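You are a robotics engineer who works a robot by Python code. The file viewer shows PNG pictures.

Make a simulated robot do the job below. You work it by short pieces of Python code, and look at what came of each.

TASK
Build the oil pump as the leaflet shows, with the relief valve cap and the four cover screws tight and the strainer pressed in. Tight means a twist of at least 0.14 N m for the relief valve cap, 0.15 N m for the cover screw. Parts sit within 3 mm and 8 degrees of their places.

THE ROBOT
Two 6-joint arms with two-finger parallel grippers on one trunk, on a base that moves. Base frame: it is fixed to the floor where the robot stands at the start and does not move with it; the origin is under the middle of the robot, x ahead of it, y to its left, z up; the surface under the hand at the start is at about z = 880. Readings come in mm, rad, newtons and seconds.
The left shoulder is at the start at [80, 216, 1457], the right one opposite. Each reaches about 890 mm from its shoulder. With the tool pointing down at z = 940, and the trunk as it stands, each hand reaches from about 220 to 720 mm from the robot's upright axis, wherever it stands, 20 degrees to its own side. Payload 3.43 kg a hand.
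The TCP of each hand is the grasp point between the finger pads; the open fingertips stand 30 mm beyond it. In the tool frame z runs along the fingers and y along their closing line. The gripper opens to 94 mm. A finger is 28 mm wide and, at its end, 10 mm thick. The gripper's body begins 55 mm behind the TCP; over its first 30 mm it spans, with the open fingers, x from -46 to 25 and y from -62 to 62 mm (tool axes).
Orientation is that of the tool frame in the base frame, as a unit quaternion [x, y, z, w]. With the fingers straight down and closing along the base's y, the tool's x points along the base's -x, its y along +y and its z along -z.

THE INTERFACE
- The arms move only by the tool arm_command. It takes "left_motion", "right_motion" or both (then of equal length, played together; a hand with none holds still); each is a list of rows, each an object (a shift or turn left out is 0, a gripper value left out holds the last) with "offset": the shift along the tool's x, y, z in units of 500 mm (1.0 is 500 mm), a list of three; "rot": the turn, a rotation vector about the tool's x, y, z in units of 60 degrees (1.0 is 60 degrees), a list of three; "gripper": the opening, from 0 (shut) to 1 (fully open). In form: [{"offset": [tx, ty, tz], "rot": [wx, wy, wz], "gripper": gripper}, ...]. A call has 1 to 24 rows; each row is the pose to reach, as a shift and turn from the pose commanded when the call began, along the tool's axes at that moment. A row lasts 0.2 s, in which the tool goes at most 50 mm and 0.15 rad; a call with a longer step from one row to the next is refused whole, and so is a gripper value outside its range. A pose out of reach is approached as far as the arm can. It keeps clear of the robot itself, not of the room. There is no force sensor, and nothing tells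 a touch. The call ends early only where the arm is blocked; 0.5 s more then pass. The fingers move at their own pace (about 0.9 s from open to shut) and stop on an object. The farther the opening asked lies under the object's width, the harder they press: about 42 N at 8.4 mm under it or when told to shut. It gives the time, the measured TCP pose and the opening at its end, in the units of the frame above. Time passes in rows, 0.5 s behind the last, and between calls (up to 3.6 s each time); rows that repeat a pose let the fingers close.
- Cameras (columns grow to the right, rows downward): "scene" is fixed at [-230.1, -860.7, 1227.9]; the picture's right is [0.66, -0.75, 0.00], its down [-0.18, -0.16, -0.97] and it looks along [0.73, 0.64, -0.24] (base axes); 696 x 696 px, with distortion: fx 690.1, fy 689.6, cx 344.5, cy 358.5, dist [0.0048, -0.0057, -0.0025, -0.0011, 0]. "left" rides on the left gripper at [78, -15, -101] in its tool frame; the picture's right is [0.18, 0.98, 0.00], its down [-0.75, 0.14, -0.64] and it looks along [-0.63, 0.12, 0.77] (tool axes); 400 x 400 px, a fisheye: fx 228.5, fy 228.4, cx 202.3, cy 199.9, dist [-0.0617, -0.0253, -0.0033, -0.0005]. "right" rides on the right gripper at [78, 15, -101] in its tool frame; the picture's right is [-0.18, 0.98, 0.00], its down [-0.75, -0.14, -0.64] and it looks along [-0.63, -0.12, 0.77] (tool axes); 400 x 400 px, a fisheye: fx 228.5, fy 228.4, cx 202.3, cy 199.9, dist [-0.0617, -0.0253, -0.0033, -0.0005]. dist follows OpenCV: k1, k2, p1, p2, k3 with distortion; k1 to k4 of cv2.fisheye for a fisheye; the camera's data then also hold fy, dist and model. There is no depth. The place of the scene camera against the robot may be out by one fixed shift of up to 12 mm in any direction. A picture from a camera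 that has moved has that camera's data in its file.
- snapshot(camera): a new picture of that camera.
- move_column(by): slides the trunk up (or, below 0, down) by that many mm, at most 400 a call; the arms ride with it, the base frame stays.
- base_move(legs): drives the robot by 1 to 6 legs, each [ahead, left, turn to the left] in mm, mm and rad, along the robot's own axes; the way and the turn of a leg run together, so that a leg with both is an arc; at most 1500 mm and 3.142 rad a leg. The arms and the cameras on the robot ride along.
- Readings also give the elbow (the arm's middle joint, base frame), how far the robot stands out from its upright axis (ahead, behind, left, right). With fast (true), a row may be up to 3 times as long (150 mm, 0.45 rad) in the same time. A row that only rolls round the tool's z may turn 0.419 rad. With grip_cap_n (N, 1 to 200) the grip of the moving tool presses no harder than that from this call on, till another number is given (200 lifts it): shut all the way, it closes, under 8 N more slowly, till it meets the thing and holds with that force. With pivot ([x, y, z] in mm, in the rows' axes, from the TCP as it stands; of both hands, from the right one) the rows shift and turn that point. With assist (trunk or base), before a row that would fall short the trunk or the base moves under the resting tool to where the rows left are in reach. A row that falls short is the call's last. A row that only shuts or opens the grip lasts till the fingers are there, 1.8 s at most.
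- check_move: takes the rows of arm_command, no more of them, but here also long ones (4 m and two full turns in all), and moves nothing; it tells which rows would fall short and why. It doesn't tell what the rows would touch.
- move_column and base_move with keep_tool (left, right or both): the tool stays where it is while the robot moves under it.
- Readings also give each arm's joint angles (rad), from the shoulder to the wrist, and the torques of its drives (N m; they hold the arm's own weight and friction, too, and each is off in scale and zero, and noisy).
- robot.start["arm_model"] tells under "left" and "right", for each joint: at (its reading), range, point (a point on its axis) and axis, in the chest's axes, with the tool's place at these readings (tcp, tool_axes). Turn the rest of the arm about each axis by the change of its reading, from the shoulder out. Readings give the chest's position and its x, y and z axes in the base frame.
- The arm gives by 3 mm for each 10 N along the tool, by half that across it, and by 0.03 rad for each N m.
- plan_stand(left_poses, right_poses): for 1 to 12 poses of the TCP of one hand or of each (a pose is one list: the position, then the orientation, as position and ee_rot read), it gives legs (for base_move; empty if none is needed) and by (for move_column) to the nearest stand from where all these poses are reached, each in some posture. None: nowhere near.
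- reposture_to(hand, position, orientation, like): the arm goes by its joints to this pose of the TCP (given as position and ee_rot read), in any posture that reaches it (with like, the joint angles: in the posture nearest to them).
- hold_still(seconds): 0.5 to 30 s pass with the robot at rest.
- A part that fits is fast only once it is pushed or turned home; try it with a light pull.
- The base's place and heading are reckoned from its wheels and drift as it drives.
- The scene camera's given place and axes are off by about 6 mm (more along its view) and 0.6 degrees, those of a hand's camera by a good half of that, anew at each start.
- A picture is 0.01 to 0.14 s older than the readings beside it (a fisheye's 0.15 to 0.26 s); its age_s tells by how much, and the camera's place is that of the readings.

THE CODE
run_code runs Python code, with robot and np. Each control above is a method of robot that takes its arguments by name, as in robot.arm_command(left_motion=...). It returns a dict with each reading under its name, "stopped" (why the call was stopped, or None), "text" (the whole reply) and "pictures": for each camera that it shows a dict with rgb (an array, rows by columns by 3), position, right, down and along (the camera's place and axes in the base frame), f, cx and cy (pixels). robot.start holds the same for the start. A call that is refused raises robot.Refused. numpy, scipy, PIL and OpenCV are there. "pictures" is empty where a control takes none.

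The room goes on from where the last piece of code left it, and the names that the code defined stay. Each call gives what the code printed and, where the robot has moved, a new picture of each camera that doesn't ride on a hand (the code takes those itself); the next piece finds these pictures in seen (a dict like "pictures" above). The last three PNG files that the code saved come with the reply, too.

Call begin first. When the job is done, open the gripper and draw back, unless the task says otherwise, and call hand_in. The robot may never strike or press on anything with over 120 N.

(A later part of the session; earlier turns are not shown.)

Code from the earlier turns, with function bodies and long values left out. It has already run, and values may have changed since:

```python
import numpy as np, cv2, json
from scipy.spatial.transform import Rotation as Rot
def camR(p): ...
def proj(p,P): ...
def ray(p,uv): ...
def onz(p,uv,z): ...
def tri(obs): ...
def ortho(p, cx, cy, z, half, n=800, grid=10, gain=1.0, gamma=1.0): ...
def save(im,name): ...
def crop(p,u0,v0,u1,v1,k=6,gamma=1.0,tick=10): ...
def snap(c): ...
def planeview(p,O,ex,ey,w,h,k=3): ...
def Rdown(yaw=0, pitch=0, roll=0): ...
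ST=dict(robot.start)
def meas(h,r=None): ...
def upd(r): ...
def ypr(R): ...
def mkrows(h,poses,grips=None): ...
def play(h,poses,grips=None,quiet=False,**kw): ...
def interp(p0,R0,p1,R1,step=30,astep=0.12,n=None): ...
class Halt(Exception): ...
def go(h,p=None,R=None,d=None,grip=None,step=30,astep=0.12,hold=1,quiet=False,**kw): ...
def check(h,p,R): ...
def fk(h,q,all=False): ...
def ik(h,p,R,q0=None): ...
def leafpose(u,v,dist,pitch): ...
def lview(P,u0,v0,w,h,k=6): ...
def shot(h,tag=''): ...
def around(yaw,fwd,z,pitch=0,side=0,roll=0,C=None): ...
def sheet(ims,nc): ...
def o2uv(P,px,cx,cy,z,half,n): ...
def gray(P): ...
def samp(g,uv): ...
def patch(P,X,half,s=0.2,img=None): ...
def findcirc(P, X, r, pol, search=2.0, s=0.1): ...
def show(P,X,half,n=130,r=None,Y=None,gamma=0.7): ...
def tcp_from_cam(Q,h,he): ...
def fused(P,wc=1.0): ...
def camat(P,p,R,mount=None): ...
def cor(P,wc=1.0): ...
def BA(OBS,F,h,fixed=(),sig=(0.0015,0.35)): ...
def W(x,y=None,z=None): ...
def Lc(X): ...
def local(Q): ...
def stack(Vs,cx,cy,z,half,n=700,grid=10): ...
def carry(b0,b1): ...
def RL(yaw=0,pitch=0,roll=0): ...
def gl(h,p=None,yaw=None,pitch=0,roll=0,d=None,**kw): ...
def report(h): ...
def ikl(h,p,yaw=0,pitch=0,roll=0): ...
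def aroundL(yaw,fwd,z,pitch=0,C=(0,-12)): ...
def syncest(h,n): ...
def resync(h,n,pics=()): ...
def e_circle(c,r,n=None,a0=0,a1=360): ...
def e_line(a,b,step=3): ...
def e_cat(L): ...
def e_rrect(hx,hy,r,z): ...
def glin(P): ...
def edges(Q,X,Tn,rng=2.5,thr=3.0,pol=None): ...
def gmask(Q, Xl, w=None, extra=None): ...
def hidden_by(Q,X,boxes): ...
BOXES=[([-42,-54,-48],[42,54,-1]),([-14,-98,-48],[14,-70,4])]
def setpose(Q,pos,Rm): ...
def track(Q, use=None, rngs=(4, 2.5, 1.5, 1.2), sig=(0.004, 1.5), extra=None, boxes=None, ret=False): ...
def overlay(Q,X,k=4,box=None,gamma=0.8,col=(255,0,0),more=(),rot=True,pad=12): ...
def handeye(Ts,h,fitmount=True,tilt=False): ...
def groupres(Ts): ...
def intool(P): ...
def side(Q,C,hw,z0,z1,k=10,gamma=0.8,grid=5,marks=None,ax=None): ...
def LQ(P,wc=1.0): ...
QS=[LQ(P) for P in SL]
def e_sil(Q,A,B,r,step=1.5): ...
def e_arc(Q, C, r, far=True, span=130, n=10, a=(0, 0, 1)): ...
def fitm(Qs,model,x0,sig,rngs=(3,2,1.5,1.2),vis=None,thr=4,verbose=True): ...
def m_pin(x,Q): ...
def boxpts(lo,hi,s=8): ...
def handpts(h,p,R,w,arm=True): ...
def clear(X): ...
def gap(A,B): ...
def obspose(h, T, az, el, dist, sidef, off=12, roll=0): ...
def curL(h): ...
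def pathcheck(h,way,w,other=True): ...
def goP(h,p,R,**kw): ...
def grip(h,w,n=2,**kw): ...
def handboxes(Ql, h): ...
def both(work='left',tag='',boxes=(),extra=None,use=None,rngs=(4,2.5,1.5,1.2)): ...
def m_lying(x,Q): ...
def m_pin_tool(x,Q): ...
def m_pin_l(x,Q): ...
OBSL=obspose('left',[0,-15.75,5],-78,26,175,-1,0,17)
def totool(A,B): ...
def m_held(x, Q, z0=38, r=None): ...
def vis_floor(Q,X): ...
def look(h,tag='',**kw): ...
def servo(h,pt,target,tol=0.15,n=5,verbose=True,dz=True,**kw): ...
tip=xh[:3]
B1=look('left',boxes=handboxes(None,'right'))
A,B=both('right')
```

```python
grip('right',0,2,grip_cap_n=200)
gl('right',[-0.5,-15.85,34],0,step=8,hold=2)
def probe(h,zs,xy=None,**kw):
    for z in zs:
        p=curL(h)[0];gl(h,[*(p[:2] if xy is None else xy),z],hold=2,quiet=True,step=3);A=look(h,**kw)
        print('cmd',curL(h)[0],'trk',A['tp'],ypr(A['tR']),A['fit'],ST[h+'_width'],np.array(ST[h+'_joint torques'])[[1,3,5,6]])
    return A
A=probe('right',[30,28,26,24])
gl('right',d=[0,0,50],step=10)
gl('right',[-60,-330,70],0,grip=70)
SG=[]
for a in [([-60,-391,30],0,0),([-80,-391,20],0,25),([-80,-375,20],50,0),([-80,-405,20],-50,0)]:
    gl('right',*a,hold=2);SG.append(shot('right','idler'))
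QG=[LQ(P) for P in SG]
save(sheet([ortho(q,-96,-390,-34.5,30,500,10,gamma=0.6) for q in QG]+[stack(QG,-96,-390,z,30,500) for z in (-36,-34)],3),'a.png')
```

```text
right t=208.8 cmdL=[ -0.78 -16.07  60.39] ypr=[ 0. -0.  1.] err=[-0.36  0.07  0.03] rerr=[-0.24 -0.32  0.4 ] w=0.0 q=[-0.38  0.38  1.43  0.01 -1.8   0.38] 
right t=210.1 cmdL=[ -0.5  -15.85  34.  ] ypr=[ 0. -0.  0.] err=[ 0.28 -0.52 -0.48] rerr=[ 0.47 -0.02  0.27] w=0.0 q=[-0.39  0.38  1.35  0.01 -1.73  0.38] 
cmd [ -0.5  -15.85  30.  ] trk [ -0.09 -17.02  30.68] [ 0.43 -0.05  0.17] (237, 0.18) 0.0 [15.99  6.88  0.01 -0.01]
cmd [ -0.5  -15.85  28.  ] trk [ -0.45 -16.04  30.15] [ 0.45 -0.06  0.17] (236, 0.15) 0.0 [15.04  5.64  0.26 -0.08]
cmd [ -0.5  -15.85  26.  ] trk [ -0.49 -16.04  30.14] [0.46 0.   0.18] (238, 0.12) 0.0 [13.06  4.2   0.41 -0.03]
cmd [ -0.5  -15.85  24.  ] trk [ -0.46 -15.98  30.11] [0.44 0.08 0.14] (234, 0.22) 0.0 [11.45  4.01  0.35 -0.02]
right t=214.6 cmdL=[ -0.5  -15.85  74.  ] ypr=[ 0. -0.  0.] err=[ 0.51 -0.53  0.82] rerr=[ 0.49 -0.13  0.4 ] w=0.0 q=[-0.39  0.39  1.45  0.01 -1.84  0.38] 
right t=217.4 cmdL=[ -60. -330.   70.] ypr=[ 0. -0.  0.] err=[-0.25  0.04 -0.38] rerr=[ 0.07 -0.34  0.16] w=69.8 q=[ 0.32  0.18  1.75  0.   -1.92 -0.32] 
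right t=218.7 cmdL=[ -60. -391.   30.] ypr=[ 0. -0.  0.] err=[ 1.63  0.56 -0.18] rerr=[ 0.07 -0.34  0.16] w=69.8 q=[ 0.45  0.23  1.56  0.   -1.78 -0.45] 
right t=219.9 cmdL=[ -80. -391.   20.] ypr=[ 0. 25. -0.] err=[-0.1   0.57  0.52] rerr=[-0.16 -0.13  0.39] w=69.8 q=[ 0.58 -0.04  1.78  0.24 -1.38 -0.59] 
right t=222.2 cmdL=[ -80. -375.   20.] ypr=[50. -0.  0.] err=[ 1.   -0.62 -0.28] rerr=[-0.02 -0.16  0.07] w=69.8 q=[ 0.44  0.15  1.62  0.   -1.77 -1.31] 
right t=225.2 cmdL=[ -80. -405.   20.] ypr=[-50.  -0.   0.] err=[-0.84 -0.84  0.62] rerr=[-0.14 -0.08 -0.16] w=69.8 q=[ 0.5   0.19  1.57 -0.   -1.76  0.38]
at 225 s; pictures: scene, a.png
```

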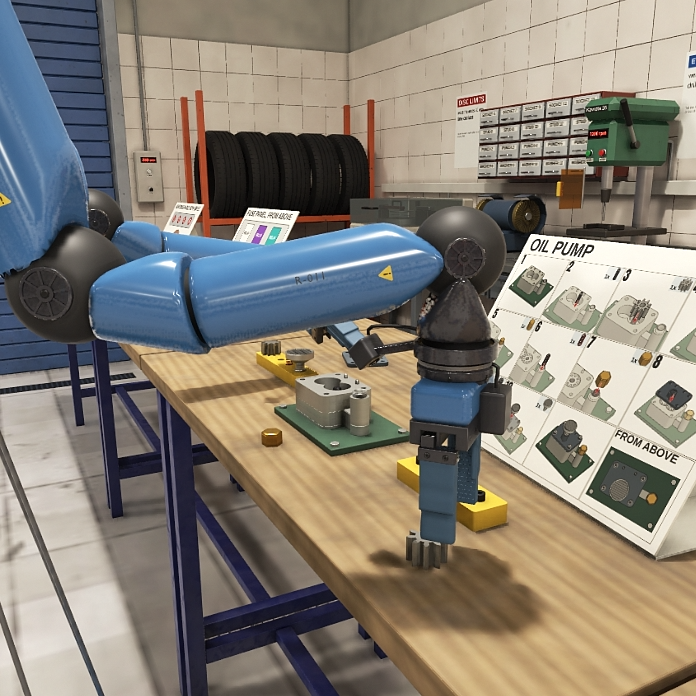

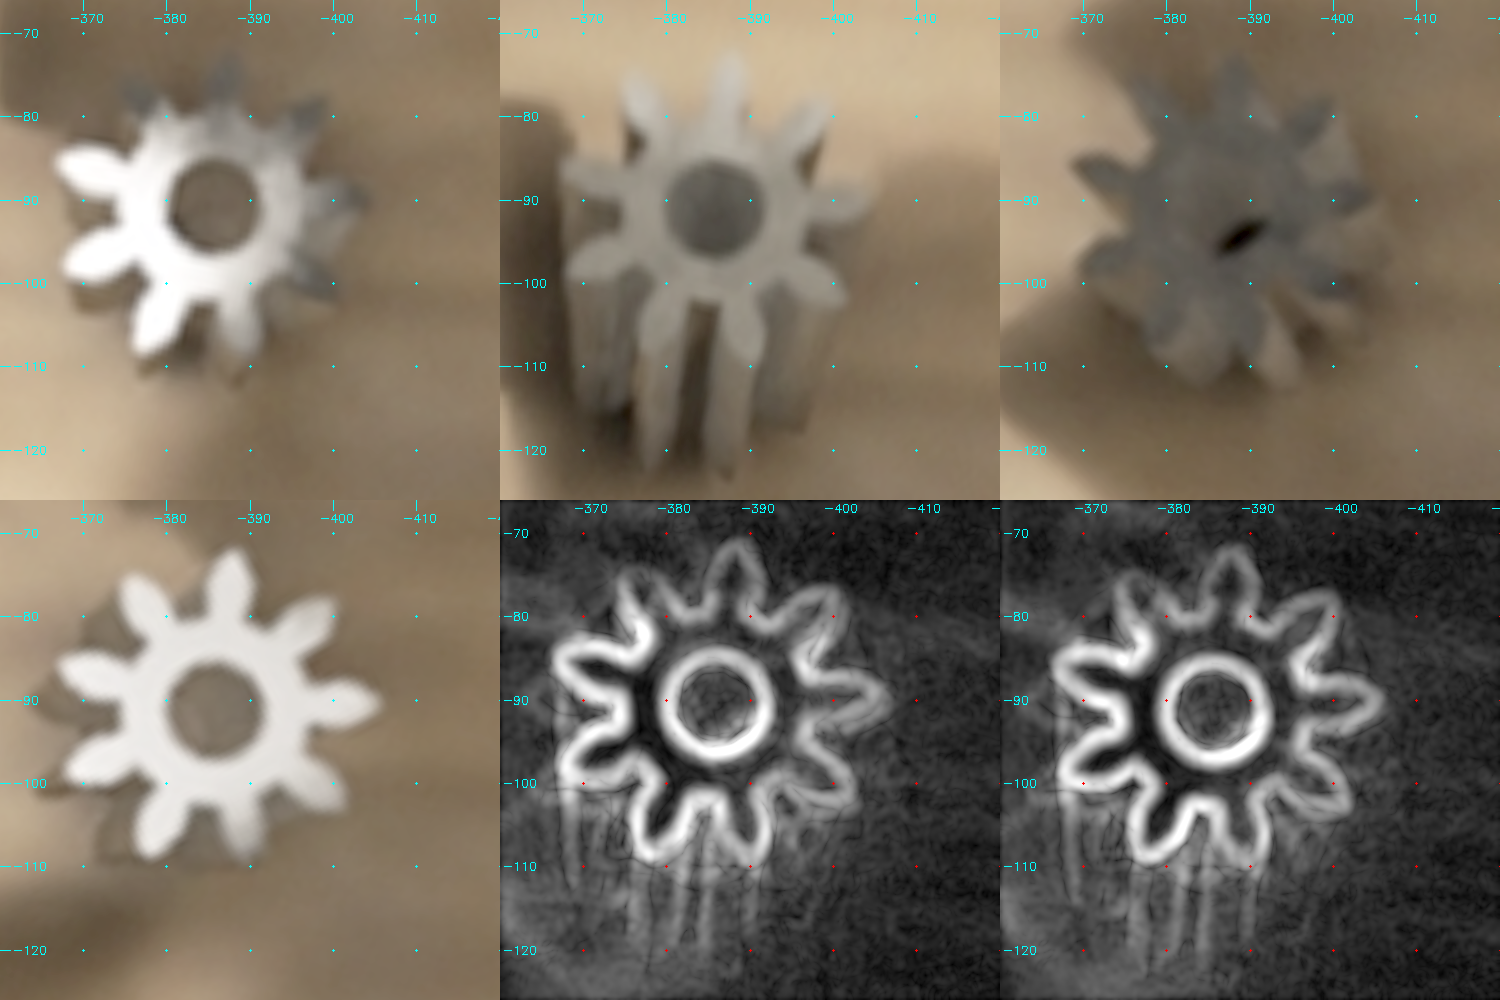

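```python
FL=np.array([(12.0,2.1),(13.2,2.3),(14.4,2.45),(15.6,2.35),(16.8,1.95),(17.9,1.4)])
def e_gear(c,ang,bore=None,R=None,dw=0):
    X=[];Tn=[];sl=np.gradient(FL[:,1],FL[:,0])
    for k in range(9):
        a=np.radians(ang+40*k);u=np.array([np.cos(a),np.sin(a),0]);v=np.array([-u[1],u[0],0])
        for s in (1,-1):
            X+=list(FL[:,:1]*u+s*(FL[:,1:]+dw)*v);t=u+s*sl[:,None]*v;Tn+=list(t/np.linalg.norm(t,axis=1)[:,None])
        b=a+np.radians(20);X.append(11.4*np.array([np.cos(b),np.sin(b),0]));Tn.append([-np.sin(b),np.cos(b),0])
    X=np.array(X);Tn=np.array(Tn)
    if bore: X,Tn=e_cat([(X,Tn),e_circle([0,0,0],bore,30)])
    if R is not None: X=R.apply(X);Tn=R.apply(Tn)
    return X+np.array(c),Tn
xg=fitm(QG,lambda x,Q:e_gear(x[:3],x[3],x[4],dw=x[5]),[-91,-385.8,-34.5,-88,6,0],[2,2,2,5,.5,.3],vis=gmask,rngs=(2,1.5,1.2))
gy=xg[3]+90
gl('right',[xg[0],xg[1]+0.45,10],gy,grip=56,hold=2,step=15)
gl('right',[xg[0],xg[1]+0.45,xg[2]-12.5+30.3],step=7,hold=2)
P=shot('right','idler pre');Qt=intool(P)
xt=fitm([Qt],lambda x,Q:e_gear(x[:3],x[3],6.05),[0,0.45,17.8,-90],[2,2,.5,5],vis=gmask,rngs=(2.5,1.5,1.2))
save(overlay(Qt,e_gear(xt[:3],xt[3],6.05)[0],10,(150,110,260,200),0.6),'a.png')
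```

```text
fit [ -91.23 -385.78  -34.34  -86.55    5.94    0.07] sd [0.03 0.02 0.06 0.07 0.03 0.02] n [122, 137, 83, 146] res 0.27
right t=227.1 cmdL=[ -91.23 -385.33   10.  ] ypr=[ 3.45 -0.    0.  ] err=[0.38 0.   0.12] rerr=[-0.06 -0.25  0.32] w=56.0 q=[ 0.47  0.14  1.61  0.   -1.75 -0.53] 
right t=228.4 cmdL=[ -91.23 -385.33  -16.54] ypr=[ 3.45 -0.    0.  ] err=[ 1.3   0.39 -0.54] rerr=[-0.17 -0.28  0.21] w=56.0 q=[ 0.47  0.14  1.53  0.   -1.66 -0.53] 
fit [ -1.19  -0.86  20.46 -90.01] sd [0.38 0.09 0.6  0.12] n [140] res 0.14
at 228 s; pictures: scene, a.png
```

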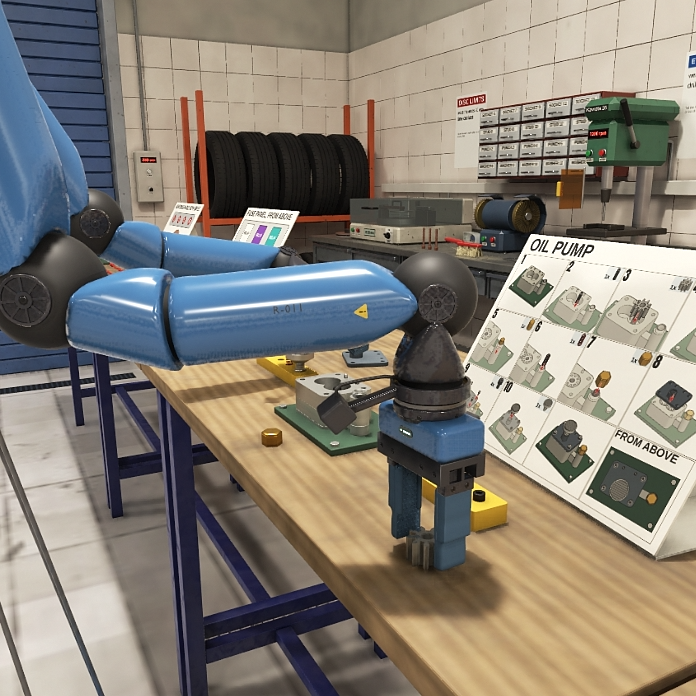

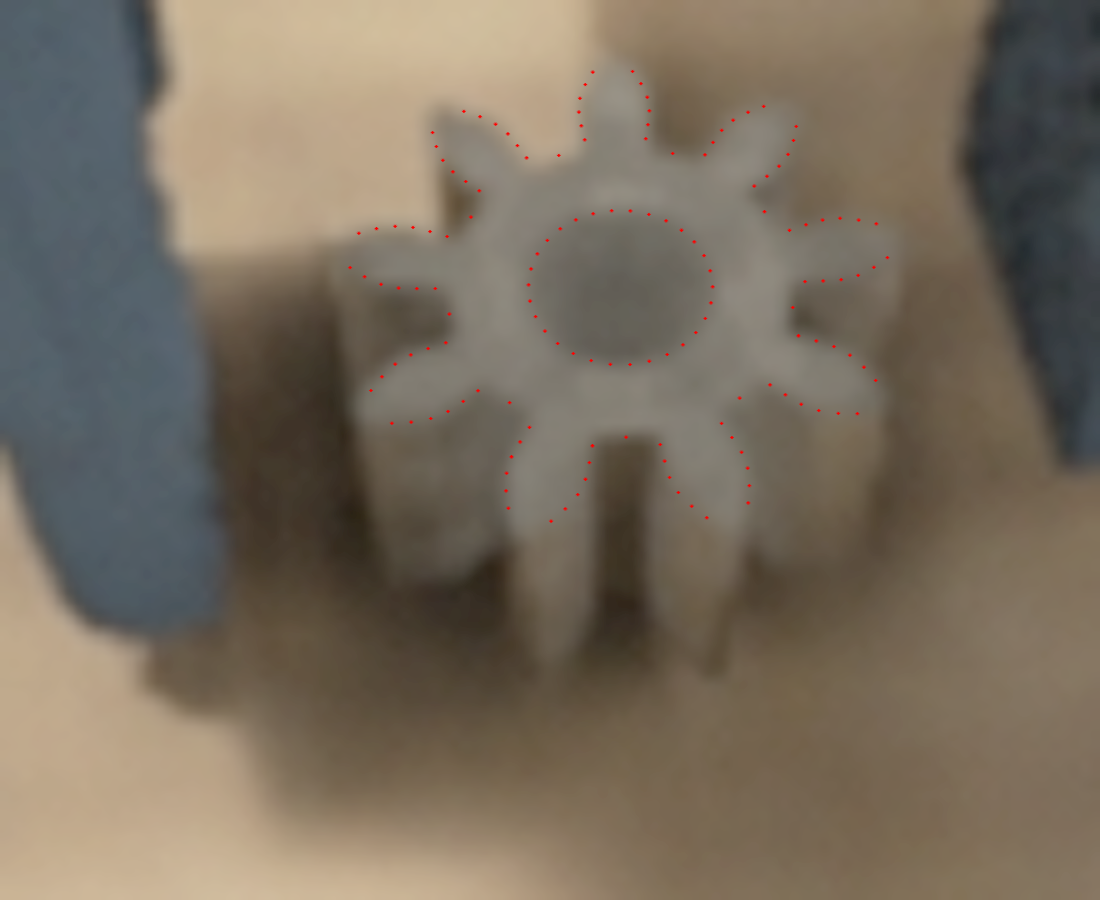

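```python
gl('right',d=[0,-1.1,-0.5],hold=2,quiet=True)
grip('right',0,4,grip_cap_n=15)
gl('right',d=[0,0,6],step=3,hold=2)
P=shot('right','idler held');Qt=intool(P)
xt=fitm([Qt],lambda x,Q:e_gear(x[:3],x[3],6.05),[0,0.45,18.5,-90],[2,2,.5,5],vis=gmask,rngs=(2.5,1.5,1.2))
upd(robot.hold_still(seconds=3))
P=shot('right','idler held');Qt=intool(P)
xt=fitm([Qt],lambda x,Q:e_gear(x[:3],x[3],6.05),[0,0.45,18.5,-90],[2,2,.5,5],vis=gmask,rngs=(2.5,1.5,1.2))
assert ST['right_width']>35
gl('right',[-88,-370,40],step=12);gl('right',[-70,-150,75],0,step=14);gl('right',[-60,-15.85,75],step=14);gl('right',[0,-16.3,60],step=12,hold=2)
BOXES.append(([-6,-22,-24],[6,-10,-1]))
A,B=both('right','idler',boxes=[([-20,-36,10],[20,4,45])])
save(sheet([side(t,(0,-15.85),28,-10,50,14) for t in (A,B)],2),'b.png')
```

```text
right t=232.1 cmdL=[ -91.23 -386.43  -17.04] ypr=[ 3.45 -0.    0.  ] err=[ 0.4   0.79 -0.44] rerr=[-0.2  -0.16  0.21] w=37.0 q=[ 0.47  0.14  1.53  0.   -1.66 -0.53] 
right t=233.1 cmdL=[ -91.23 -386.43  -11.04] ypr=[ 3.45 -0.    0.  ] err=[ 1.65 -0.86  0.76] rerr=[-0.2  -0.16  0.21] w=37.0 q=[ 0.47  0.14  1.55  0.   -1.68 -0.53] 
fit [ -0.52   0.05  19.53 -90.12] sd [0.53 0.12 0.82 0.17] n [107] res 0.14
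fit [ -0.34   0.07  19.23 -90.13] sd [0.43 0.1  0.66 0.19] n [98] res 0.12
right t=237.7 cmdL=[ -88. -370.   40.] ypr=[ 3.45 -0.    0.  ] err=[1.06 0.03 1.52] rerr=[-0.2  -0.16  0.21] w=37.0 q=[ 0.43  0.13  1.71  0.   -1.84 -0.49] 
right t=241.4 cmdL=[ -70. -150.   75.] ypr=[ 0. -0.  0.] err=[-0.06  0.01  2.02] rerr=[ 0.09 -0.45 -0.07] w=37.0 q=[-0.13  0.11  1.85  0.   -1.96  0.14] 
right t=243.9 cmdL=[-60.   -15.85  75.  ] ypr=[ 0. -0.  0.] err=[ 0.75 -0.16  2.62] rerr=[ 0.09 -0.45 -0.07] w=37.0 q=[-0.44  0.24  1.69 -0.   -1.92  0.44] 
right t=245.6 cmdL=[ -0.  -16.3  60. ] ypr=[ 0. -0.  0.] err=[0.73 0.   2.42] rerr=[ 0.05 -0.22  0.04] w=37.0 q=[-0.39  0.39  1.42  0.   -1.8   0.39] 
work tcp [  0.66 -16.53  61.66] [ 0.14 -0.   -0.16] (206, 0.15) vs cmd [ 0.66 -0.23  1.66] | obs [ 0.5   0.48 -1.01] (210, 0.24)
at 246 s; pictures: scene, b.png
```

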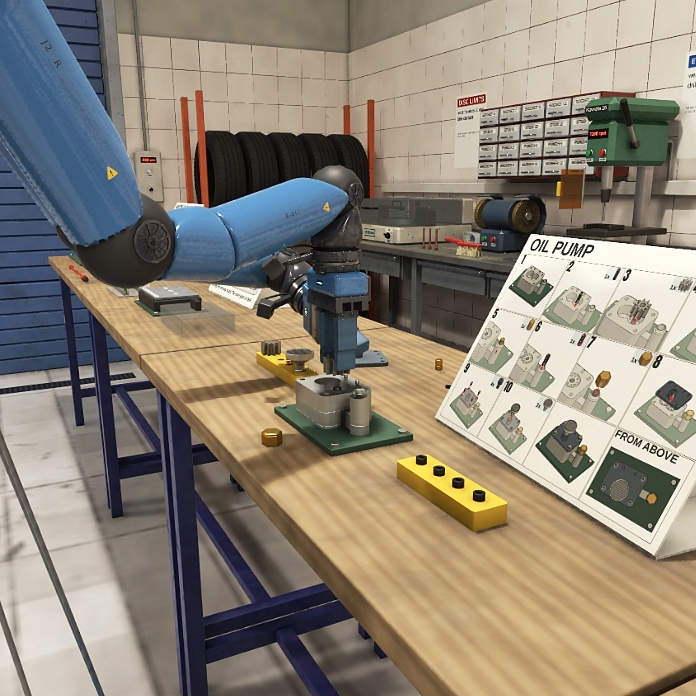

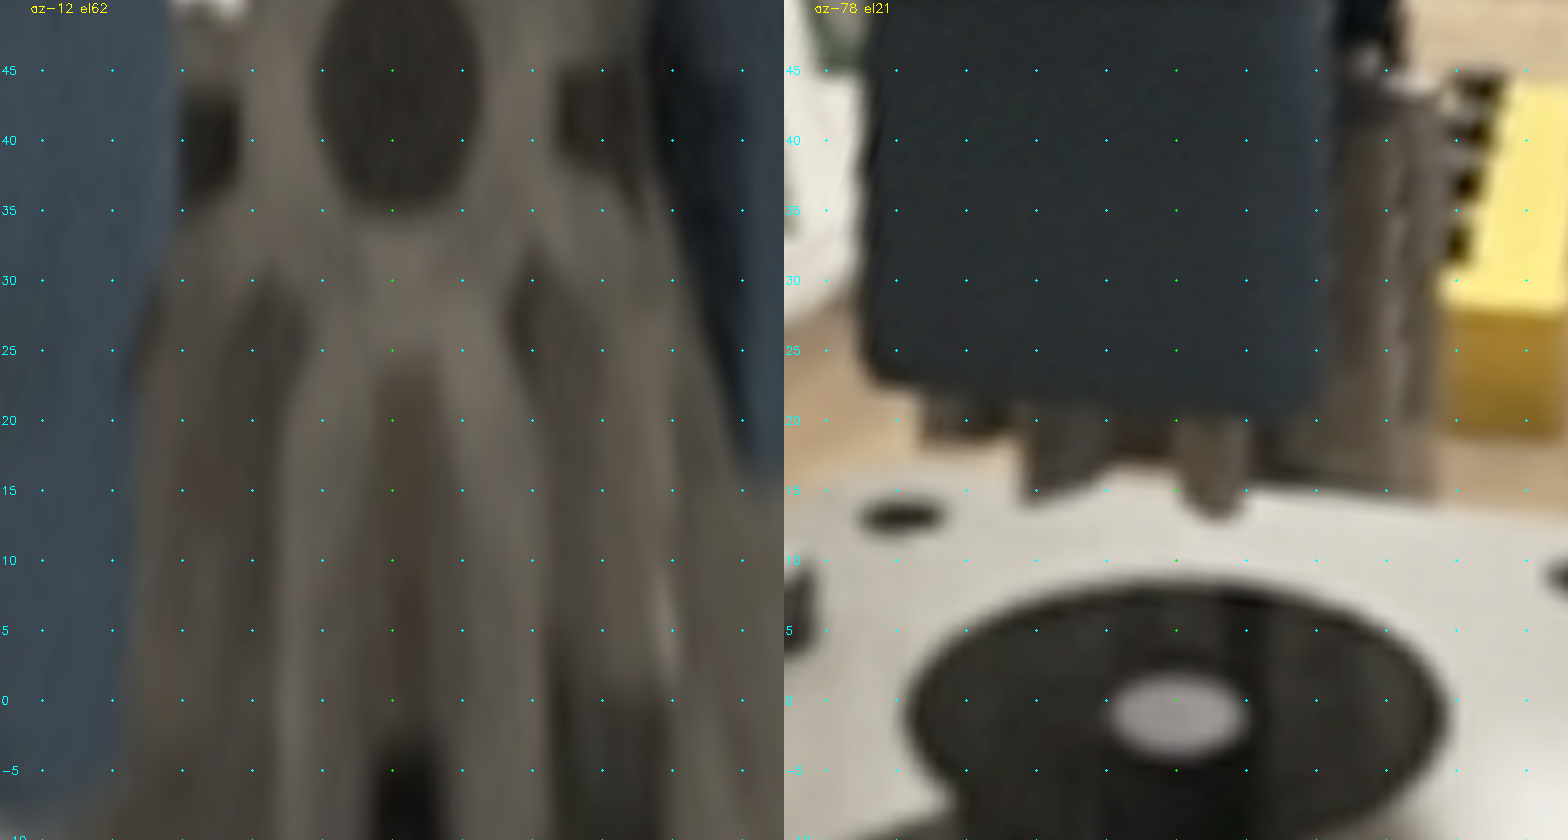

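```python
PAIRS=[(A,B)]
for yw,z in [(0,50),(45,56),(85,56)]:
    gl('right',[0,-15.85,z],yw,step=6,astep=0.08,hold=2,quiet=True)
    PAIRS.append(both('right','idler',boxes=[([-20,-36,z-42],[20,4,z-18])]))
report('right')
TIPO=np.array([(12.0,2.1),(14.4,2.45),(15.6,2.35),(16.8,1.95),(17.9,1.4),(18.6,1.0),(19.1,0.6)])
def gear_outline(ang):
    X=[]
    for k in range(9):
        a=np.radians(ang+40*k);u=np.array([np.cos(a),np.sin(a),0]);v=np.array([-u[1],u[0],0])
        for s in (1,-1): X+=list(TIPO[:,:1]*u+s*TIPO[:,1:]*v)
    return np.array(X)
def m_gearheld(x,Q,bore=6.0,H=23.5,zs=(13,22)):
    # tool frame; x: top centre xyz, angle, tilt x, tilt y (deg)
    R=Rot.from_rotvec(np.radians([x[4],x[5],0]));c=np.array(x[:3]);L=[e_gear(c,x[3],bore,R)]
    O=gear_outline(x[3]);o=R.inv().apply(Q['position']-c);d=-o[:2]/np.linalg.norm(o[:2]);D=O[:,:2]-o[:2];t=(D@[-d[1],d[0]])/(D@d)
    for i in (np.argmin(t),np.argmax(t)):
        zz=np.linspace(*zs,8);L.append((c+R.apply(O[i]+zz[:,None]*[0,0,1.]),np.tile(R.apply([0,0,1.]),(8,1))))
    return e_cat(L)
def toolvis(w):
    bx=[([-14.5,w/2,-55],[14.5,w/2+11,31.5]),([-14.5,-w/2-11,-55],[14.5,-w/2,31.5]),([-15.5,w/2,-55],[15.5,w/2+17,1]),([-15.5,-w/2-17,-55],[15.5,-w/2,1]),([-46,-66,-150],[26,66,-52])]
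    return lambda Q,X:~hidden_by(Q,X,bx)
QT=[totool(a,b) for a,b in PAIRS];QO=[totool(a,a) for a,b in PAIRS]
def visg(Q,X):
    v=toolvis(37)(Q,X)
    if Q['h']==WORK: v[-16:]=False
    return v
WORK='right'
xgh=fitm(QT+QO[:3],m_gearheld,[-0.3,0.1,19.2,-90.1,0,0],[2,2,2,3,1,1],vis=visg,rngs=(2,1.5,1.2))
save(sheet([cv2.resize(overlay(q,m_gearheld(xgh,q)[0][visg(q,m_gearheld(xgh,q)[0])],10),(520,520)) for q in QT+QO[:2]],3),'a.png')
```

```text
work tcp [  0.49 -15.97  52.02] [ 0.18  0.11 -0.11] (197, 0.25) vs cmd [ 0.49 -0.12  2.02] | obs [ 0.27  0.43 -0.82] (205, 0.25)
work tcp [  0.1  -15.81  57.8 ] [44.9   0.01 -0.41] (170, 0.28) vs cmd [0.1  0.04 1.8 ] | obs [ 0.28  0.43 -0.86] (192, 0.25)
work tcp [ -0.03 -15.08  58.39] [85.06 -0.33 -0.39] (162, 0.25) vs cmd [-0.03  0.77  2.39] | obs [ 0.12  0.57 -0.73] (215, 0.25)
right t=251.2 cmdL=[ -0.   -15.85  56.  ] ypr=[85. -0.  0.] err=[-0.57  0.31  1.82] rerr=[-0.02 -0.41 -0.15] w=37.0 q=[-0.39  0.39  1.41 -0.   -1.79 -1.09] 
fit [  0.09   0.15  18.47 -90.18  -1.13   2.09] sd [0.03 0.02 0.04 0.09 0.15 0.14] n [23, 23, 29, 96, 136, 122, 115] res 0.25
at 251 s; pictures: scene, a.png
```

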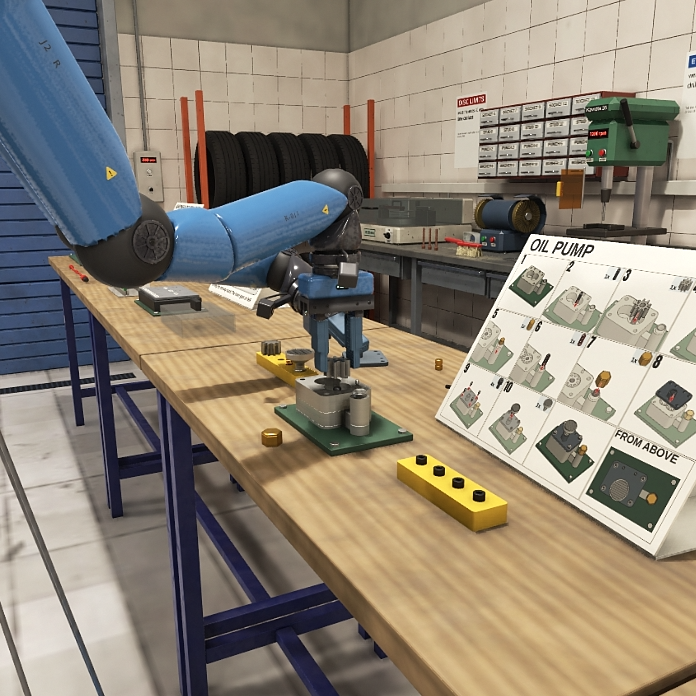

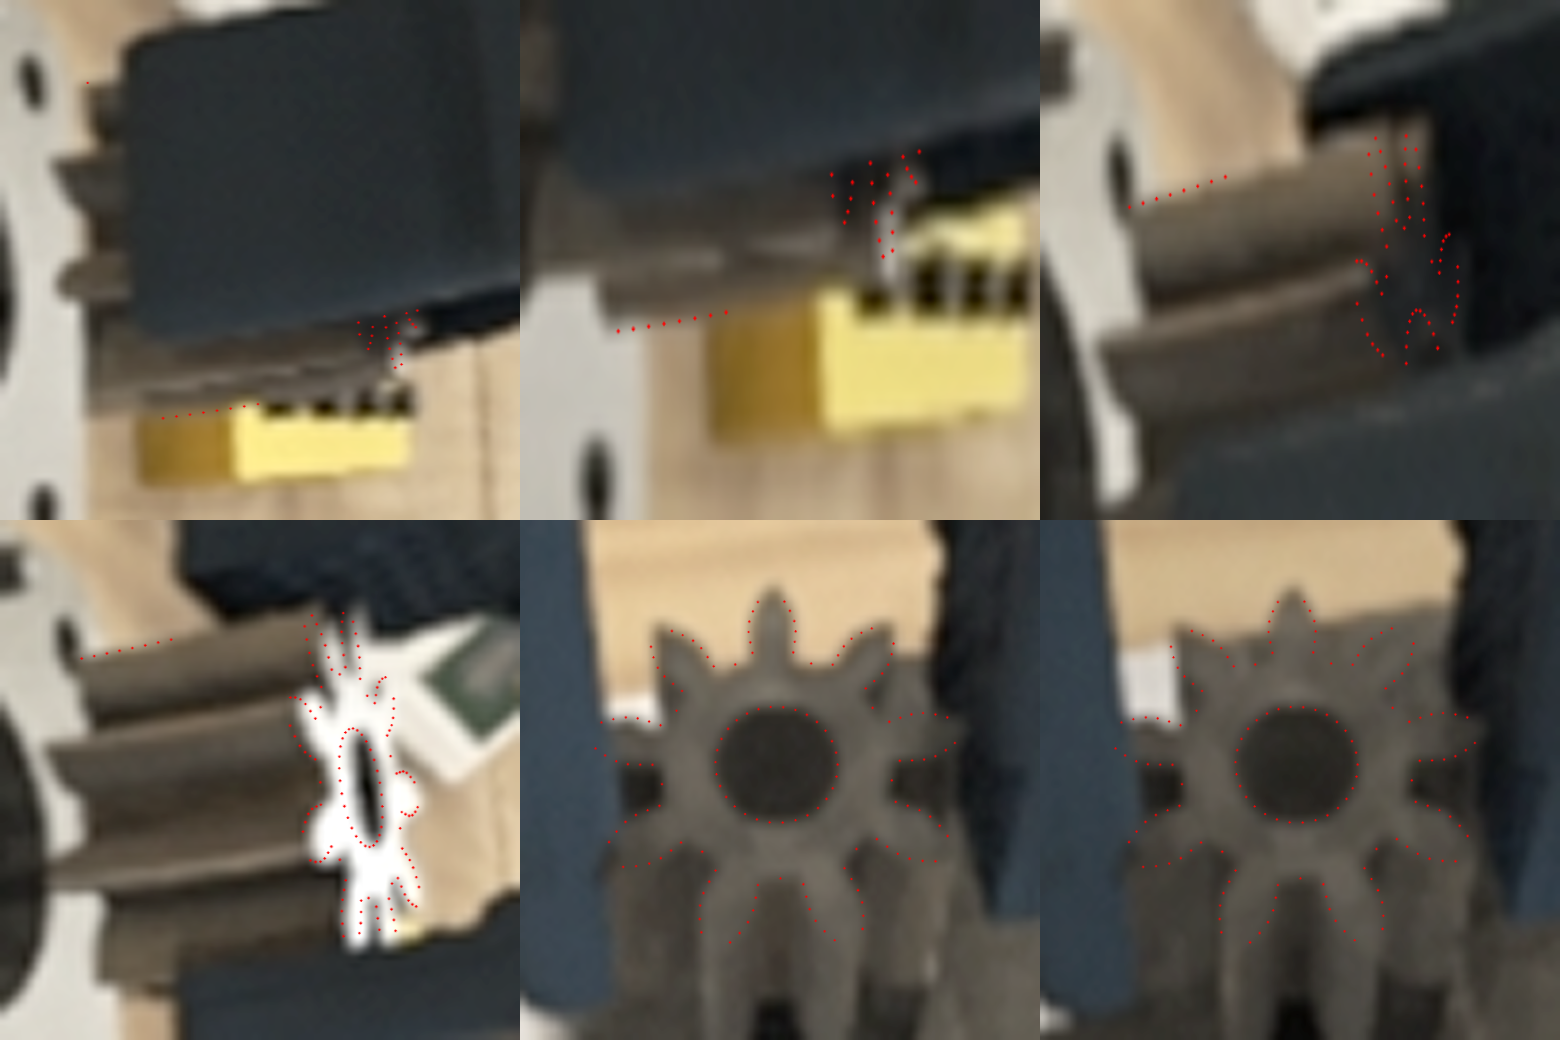

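```python
TIPO=np.array([(12.0,2.1),(14.4,2.45),(15.6,2.35),(16.8,1.95),(17.9,1.4),(18.5,1.0),(18.9,0.6)])
xgh=fitm(QT+QO[:3],m_gearheld,[0,0.1,18.6,-90.1,0,0],[2,2,2,3,.01,.01],vis=visg,rngs=(2,1.5,1.2))
def vis_sil(Q,X):
    v=visg(Q,X)
    if Q['h']!=WORK: v[:-16]=False
    return v
xg2=fitm(QT+QO[:3],m_gearheld,[0,0.1,18.6,-90.1,0,0],[2,2,2,3,.01,.01],vis=vis_sil,rngs=(2,1.5,1.2))
gb=np.array([xg2[0],xg2[1],xg2[2]+23.5])
gl('right',[0,-15.85,50],0,step=6,astep=0.08,hold=2)
gl('right',d=[0,0,-8],step=4,hold=2)
A=servo('right',gb,[0,-15.85,1.5],boxes=[([-20,-36,1],[20,4,25])])
B=look('left',boxes=handboxes(None,'right')+[([-20,-36,1],[20,4,25])])
save(sheet([side(t,(0,-15.85),28,-20,30,14,gamma=0.6) for t in (A,B)],2),'b.png')
```

```text
fit [  0.52   0.24  17.88 -90.09  -0.     0.01] sd [0.02 0.02 0.02 0.08 0.01 0.01] n [25, 23, 50, 144, 136, 123, 116] res 0.25
fit [  0.62   0.28  17.71 -90.06  -0.     0.  ] sd [0.05 0.02 0.09 0.08 0.01 0.01] n [8, 8, 8, 8, 136, 123, 116] res 0.2
right t=255.8 cmdL=[  0.   -15.85  50.  ] ypr=[ 0. -0.  0.] err=[-0.1  -0.8   0.72] rerr=[-0.07 -0.25  0.04] w=37.0 q=[-0.39  0.38  1.4  -0.   -1.77  0.39] 
right t=256.7 cmdL=[ -0.   -15.85  42.  ] ypr=[ 0. -0.  0.] err=[0.06 1.12 1.12] rerr=[-0.07 -0.25  0.16] w=37.0 q=[-0.39  0.38  1.37 -0.   -1.75  0.39] 
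 servo 0 at [ -0.05 -15.21   2.82] ypr [ 0.28  0.23 -0.16] (201, 0.25)
 servo 1 at [ -0.33 -16.15   1.31] ypr [ 0.3   0.17 -0.12] (187, 0.22)
 servo 2 at [ -0.11 -16.16   1.58] ypr [ 0.3   0.2  -0.13] (190, 0.24)
 servo 3 at [  0.64 -15.29   1.94] ypr [ 0.33  0.22 -0.13] (202, 0.23)
 servo 4 at [ -0.38 -15.56   1.3 ] ypr [ 0.3   0.23 -0.14] (188, 0.26)
 servo 5 at [ -0.36 -16.36   1.59] ypr [ 0.29  0.21 -0.13] (188, 0.21)
at 260 s; pictures: scene, b.png
```

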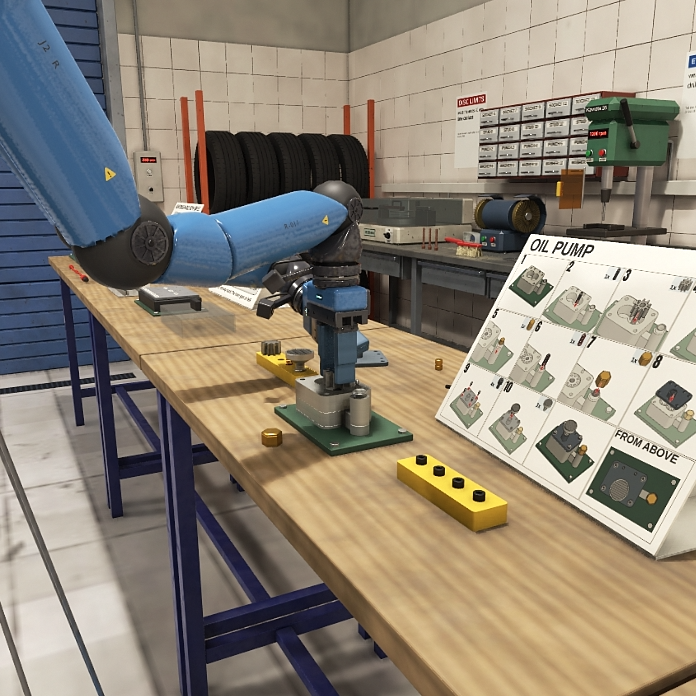

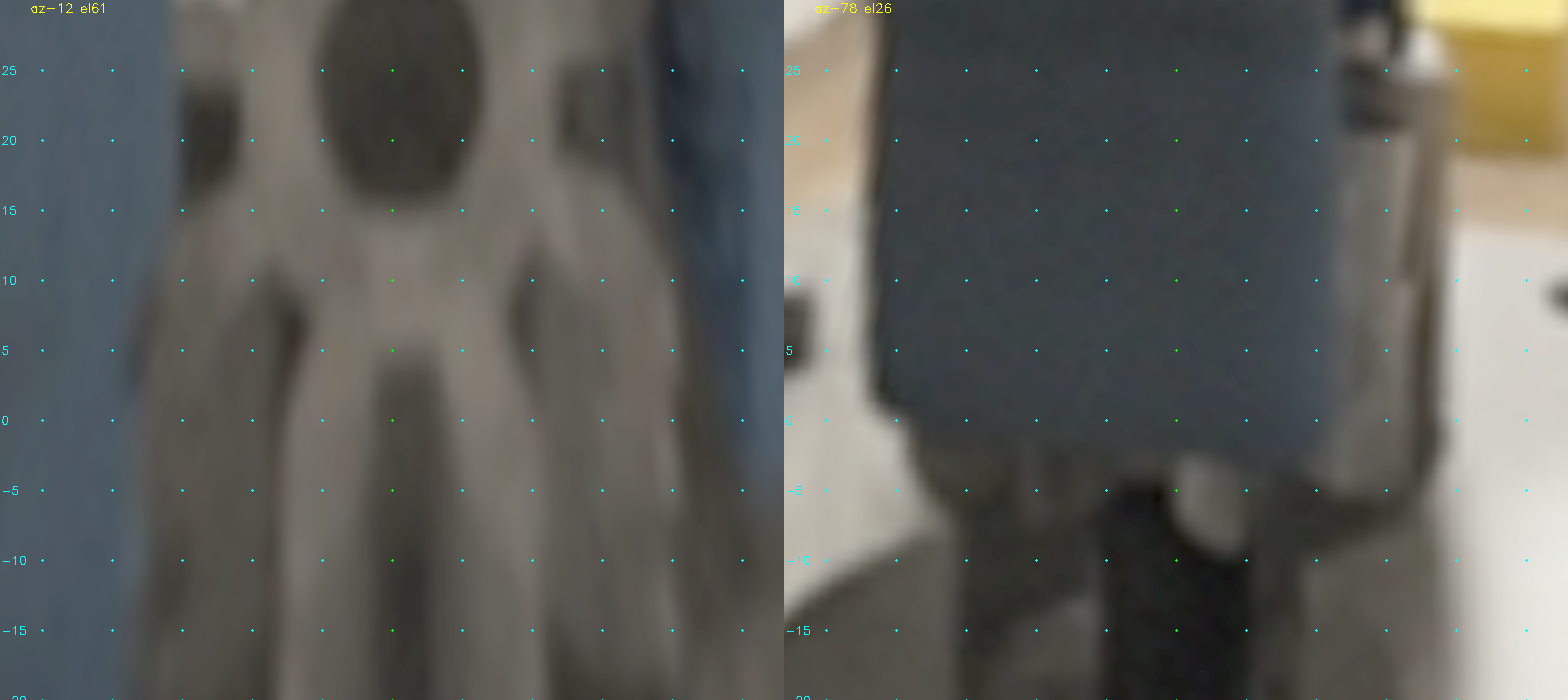

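```python
BI={'left':[],'right':[]}
def look(h,tag='',rec=True,**kw):
    A=track(LQ(shot(h,tag),0.3),**kw)
    if rec: BI[h].append(A['tp']-curL(h)[0])
    return A
def settle(h,pt,target,n=5,**kw):
    # averages the offset between commanded and seen place of the tool point pt; returns it
    E=[]
    for i in range(n):
        A=look(h,**kw);X=A['tp']+A['tR'].apply(pt);E.append(X-curL(h)[0]);print(' at',X,ypr(A['tR']),A['fit'])
        gl(h,np.array(target)-np.mean(E,0)+[0,0,0.3*(i%2)],quiet=True,hold=2,step=5)
    print(' offset',np.mean(E,0),'sd',np.std(E,0));return np.mean(E,0)
def feed(h,pt,off,xy,zs,stall=1.2,**kw):
    for z in zs:
        gl(h,np.array([*xy,z])-off,quiet=True,hold=2,step=2);A=look(h,**kw);X=A['tp']+A['tR'].apply(pt)
        print(' aim %.1f'%z,'at',X,ypr(A['tR']),A['fit'],ST[h+'_width'],np.array(ST[h+'_joint torques'])[[1,3,5,6]])
        if X[2]-z>stall: return False,A
    return True,A
bx=[([-20,-36,1],[20,4,25])]
off=settle('right',gb,[0,-15.85,1.5],6,boxes=bx)
ok,A=feed('right',gb,off,[0,-15.85],[0,-1,-2,-3.5,-5,-7,-9],boxes=bx)
B=look('left',boxes=handboxes(None,'right')+bx)
save(sheet([side(t,(0,-15.85),28,-20,30,14,gamma=0.6) for t in (A,B)],2),'b.png')
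```

```text
at [ -0.36 -16.36   1.57] [ 0.3   0.2  -0.12] (189, 0.23)
 at [  0.08 -15.66   0.66] [ 0.3   0.16 -0.15] (201, 0.24)
 at [  0.51 -15.9    1.49] [ 0.31  0.22 -0.17] (201, 0.25)
 at [  0.59 -15.89   1.57] [ 0.31  0.2  -0.15] (201, 0.23)
 at [  0.57 -15.9    1.54] [ 0.3   0.22 -0.17] (201, 0.25)
 at [  0.03 -15.44   2.01] [ 0.31  0.23 -0.14] (202, 0.21)
 offset [ -0.12   0.5  -39.44] sd [0.34 0.17 0.34]
 aim 0.0 at [  0.05 -16.38   0.3 ] [ 0.31  0.17 -0.16] (190, 0.26) 37.0 [16.81  7.66  0.07 -0.06]
 aim -1.0 at [  0.39 -16.37  -0.59] [ 0.3   0.15 -0.14] (187, 0.23) 37.0 [17.15  7.35  0.11 -0.08]
 aim -2.0 at [ -0.29 -16.71  -1.66] [ 0.28  0.19 -0.12] (184, 0.13) 37.0 [17.16  7.11  0.07 -0.06]
 aim -3.5 at [ -0.34 -16.06  -3.59] [ 0.27  0.13 -0.14] (183, 0.25) 37.0 [16.35  7.24  0.03 -0.05]
 aim -5.0 at [  0.02 -16.03  -4.73] [ 0.31  0.16 -0.1 ] (186, 0.25) 37.0 [17.06  7.26  0.03 -0.03]
 aim -7.0 at [  0.52 -15.95  -6.61] [ 0.27  0.18 -0.14] (182, 0.14) 37.0 [16.68  7.11  0.03 -0.05]
 aim -9.0 at [ -0.2  -16.25  -9.02] [ 0.26  0.17 -0.1 ] (182, 0.17) 37.0 [16.21  7.51  0.03 -0.02]
at 269 s; pictures: scene, b.png
```

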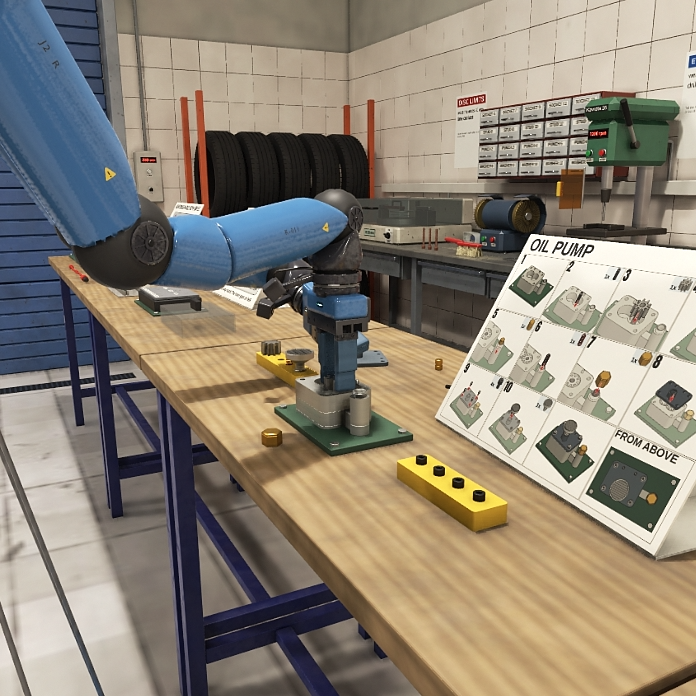

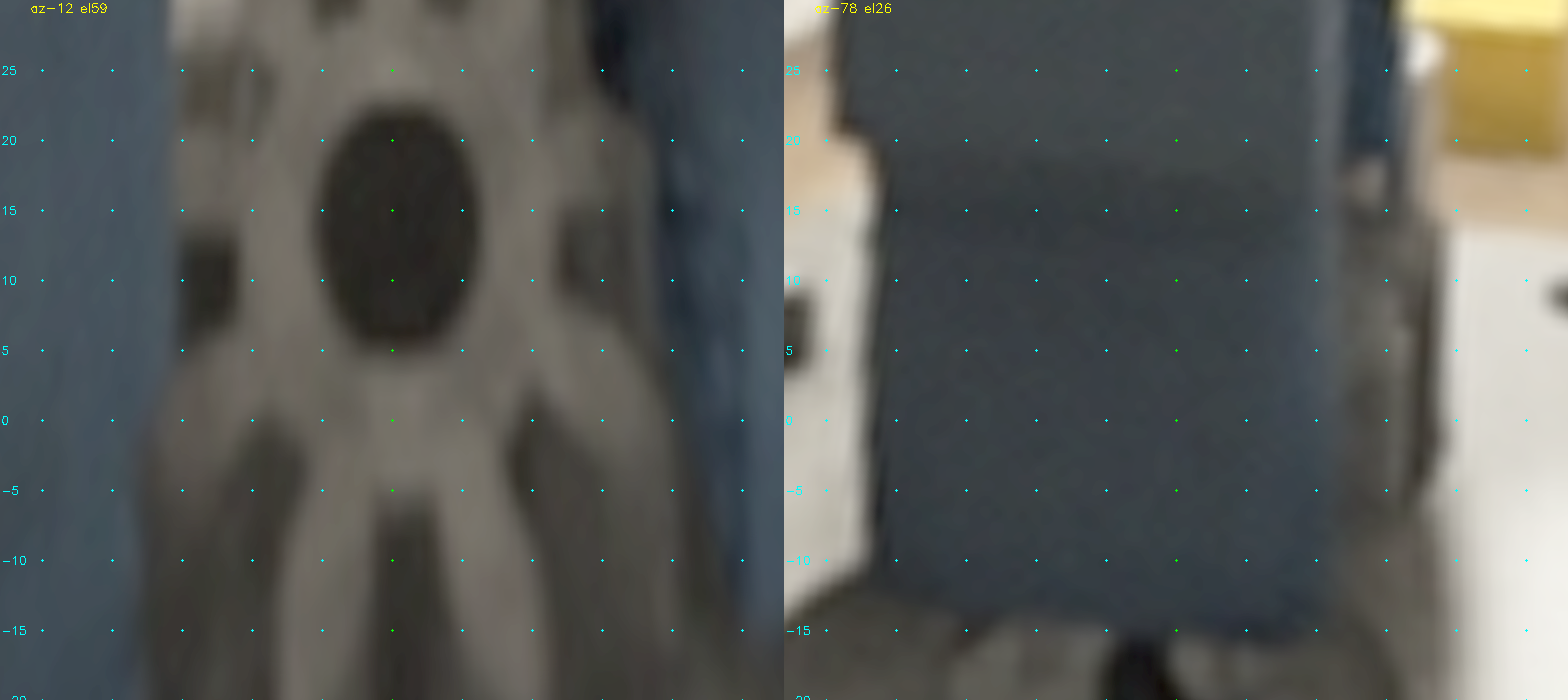

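```python
grip('right',44,3)
gl('right',d=[0,0,25],step=8,hold=2,grip=60)
A,B=both('right')
xi=fitm([A,B],lambda x,Q:e_gear(x[:3],x[3],6.0),[0,-15.85,-0.5,-90],[1,1,2,8],vis=gmask,rngs=(2,1.5,1.2))
save(np.hstack([ortho(A,0,-5,-0.5,45,750,10,gamma=0.6),side(B,(0,-15.85),30,-30,30,12.5,gamma=0.7)]),'a.png')
```

```text
right t=270.5 cmdL=[  0.12 -16.35  30.44] ypr=[ 0. -0.  0.] err=[0.66 0.19 0.27] rerr=[-0.07 -0.25  0.16] w=44.1 q=[-0.39  0.38  1.34 -0.   -1.71  0.39] 
right t=271.8 cmdL=[  0.12 -16.35  55.44] ypr=[ 0. -0.  0.] err=[-0.25  0.02  1.27] rerr=[-0.07 -0.25  0.16] w=60.0 q=[-0.39  0.39  1.41 -0.   -1.79  0.39] 
work tcp [  0.2  -16.34  57.33] [ 0.26  0.25 -0.19] (254, 0.26) vs cmd [0.07 0.01 1.88] | obs [ 0.1   0.48 -0.75] (211, 0.25)
fit [  0.1  -16.26  -0.41 -89.92] sd [0.03 0.03 0.04 0.09] n [147, 146] res 0.25
at 272 s; pictures: scene, a.png
```

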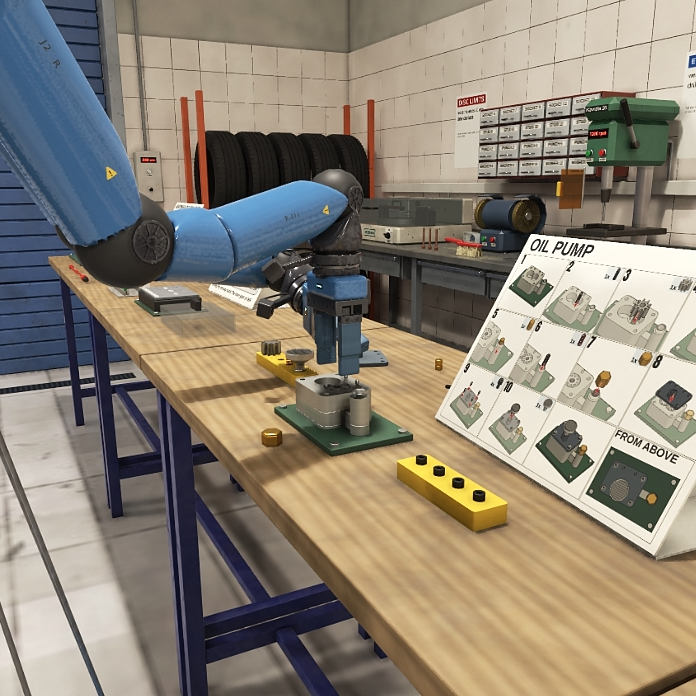

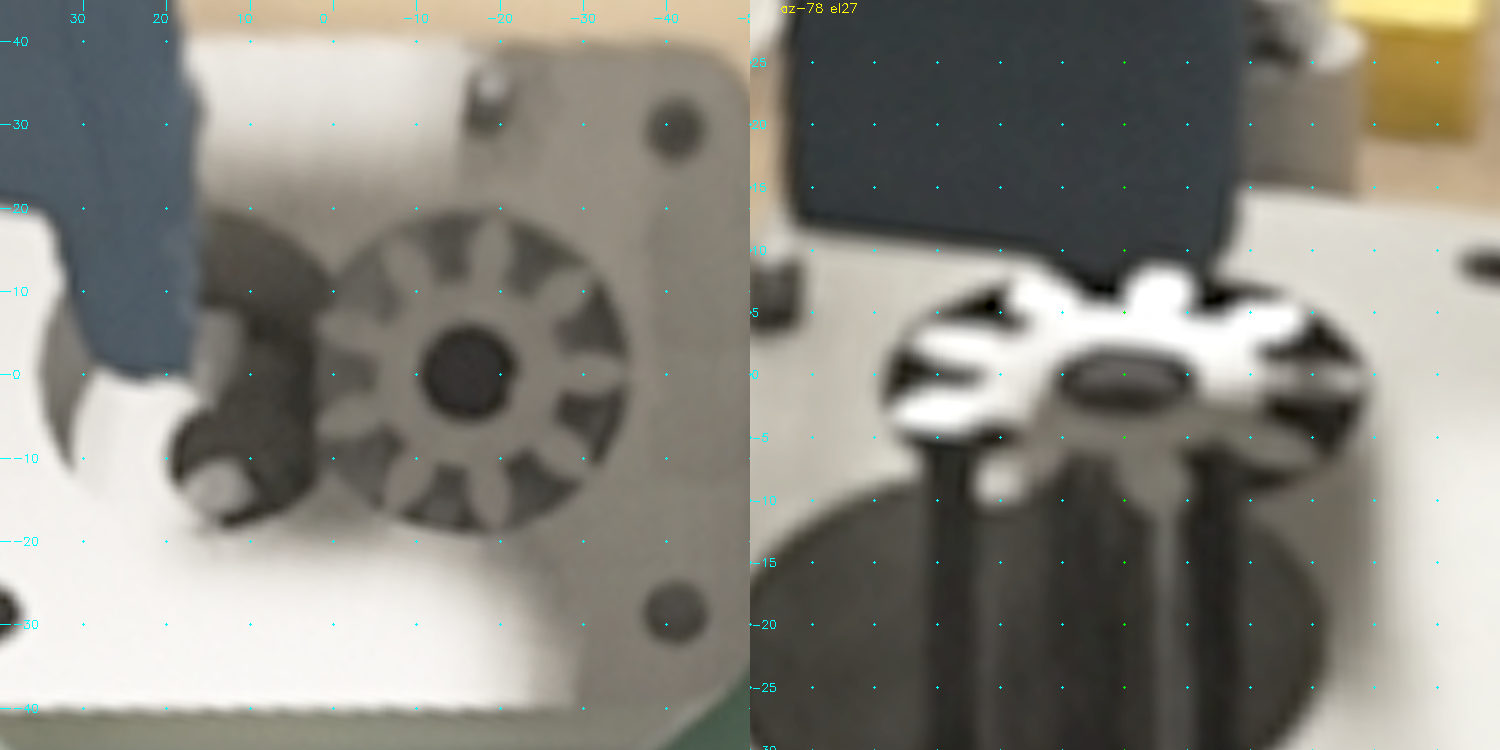

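```python
gl('right',d=[0,0,30],grip=0)
goP('left',OBSL[0]+[0,40,50],OBSL[1],step=20);goP('left',[60,200,110],OBSL[1])
xd=fitm([QS[i] for i in (0,1,2,3)],lambda x,Q:e_gear(x[:3],x[3]),[38,349,-11,-10],[3,3,3,20],vis=gmask,rngs=(4,3,2,1.5,1.2))
gl('left',[50,320,80],0,grip=60)
OBSR=obspose('right',[0,10,5],78,25,190,1,0,17);B_=handpts('right',*OBSR,0);print(OBSR[0],clear(B_),gap(handpts('left',np.array([0,15.85,30]),Rdown(0),60),B_))
way=[([40,-120,120],OBSR[1]),(OBSR[0]+[0,-20,40],OBSR[1]),OBSR];pathcheck('right',way,0)
gl('left',[xd[0]+20,xd[1],40],0,hold=2);Qd=[LQ(shot('left','drive'))]
gl('left',[xd[0],xd[1],40],0,hold=2);Qd.append(LQ(shot('left','drive')))
xd=fitm([QS[i] for i in (0,1,2,3)]+Qd,lambda x,Q:e_gear(x[:3],x[3]),xd,[3,3,3,20],vis=gmask,rngs=(3,2,1.5,1.2))
save(sheet([cv2.resize(overlay(q,e_gear(xd[:3],xd[3])[0],10),(520,520)) for q in [QS[i] for i in (0,1,2,3)]+Qd],3),'a.png')
```

```text
right t=272.9 cmdL=[  0.12 -16.35  85.44] ypr=[ 0. -0.  0.] err=[-0.03  0.    1.97] rerr=[-0.02  0.11  0.16] w=47.8 q=[-0.39  0.4   1.48 -0.   -1.88  0.39] 
left t=274.6 cmdL=[ 62.94 104.27 100.07] ypr=[  4.37  15.24 -62.98] err=[0.1  1.6  0.74] rerr=[-0.02  0.14  0.07] w=0.3 q=[ 0.12  0.37  1.21  1.12 -1.49 -0.25] 
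left t=276.1 cmdL=[ 60. 200. 110.] ypr=[  4.37  15.24 -62.98] err=[-0.38 -0.85 -0.68] rerr=[-0.02  0.14  0.07] w=0.3 q=[ 0.3   0.42  1.16  1.12 -1.67 -0.33] 
fit [ 38.05 350.85 -10.87  -9.94] sd [0.05 0.04 0.06 0.09] n [95, 107, 113, 54] res 0.41
left t=278.3 cmdL=[ 50. 320.  80.] ypr=[ 0. -0.  0.] err=[-0.45  0.89  0.32] rerr=[-0.   -0.   -0.18] w=59.2 q=[ 0.18  0.46  1.36  0.   -1.83 -0.18] 
[ 62.46 -78.41  45.77] {'body': 21, 'tower': 36} 37.1
path right joint margin 0.19 gap to other 236.5 {'body': 21, 'tower': 36} q end [ 0.13  0.4   0.    0.98  1.15 -1.41 -0.43]
left t=279.4 cmdL=[ 58.05 350.85  40.  ] ypr=[ 0. -0.  0.] err=[-1.12  0.77 -0.08] rerr=[-0.11 -0.02 -0.18] w=59.2 q=[ 0.23  0.5   1.17  0.   -1.68 -0.24] 
left t=280.6 cmdL=[ 38.05 350.85  40.  ] ypr=[ 0. -0.  0.] err=[ 0.65  0.2  -0.78] rerr=[-0.11 -0.02 -0.18] w=59.2 q=[ 0.24  0.44  1.27  0.   -1.71 -0.25] 
fit [ 38.48 350.99 -11.24 -10.25] sd [0.05 0.04 0.06 0.09] n [98, 97, 113, 49, 75, 79] res 0.36
at 281 s; pictures: scene, a.png
```

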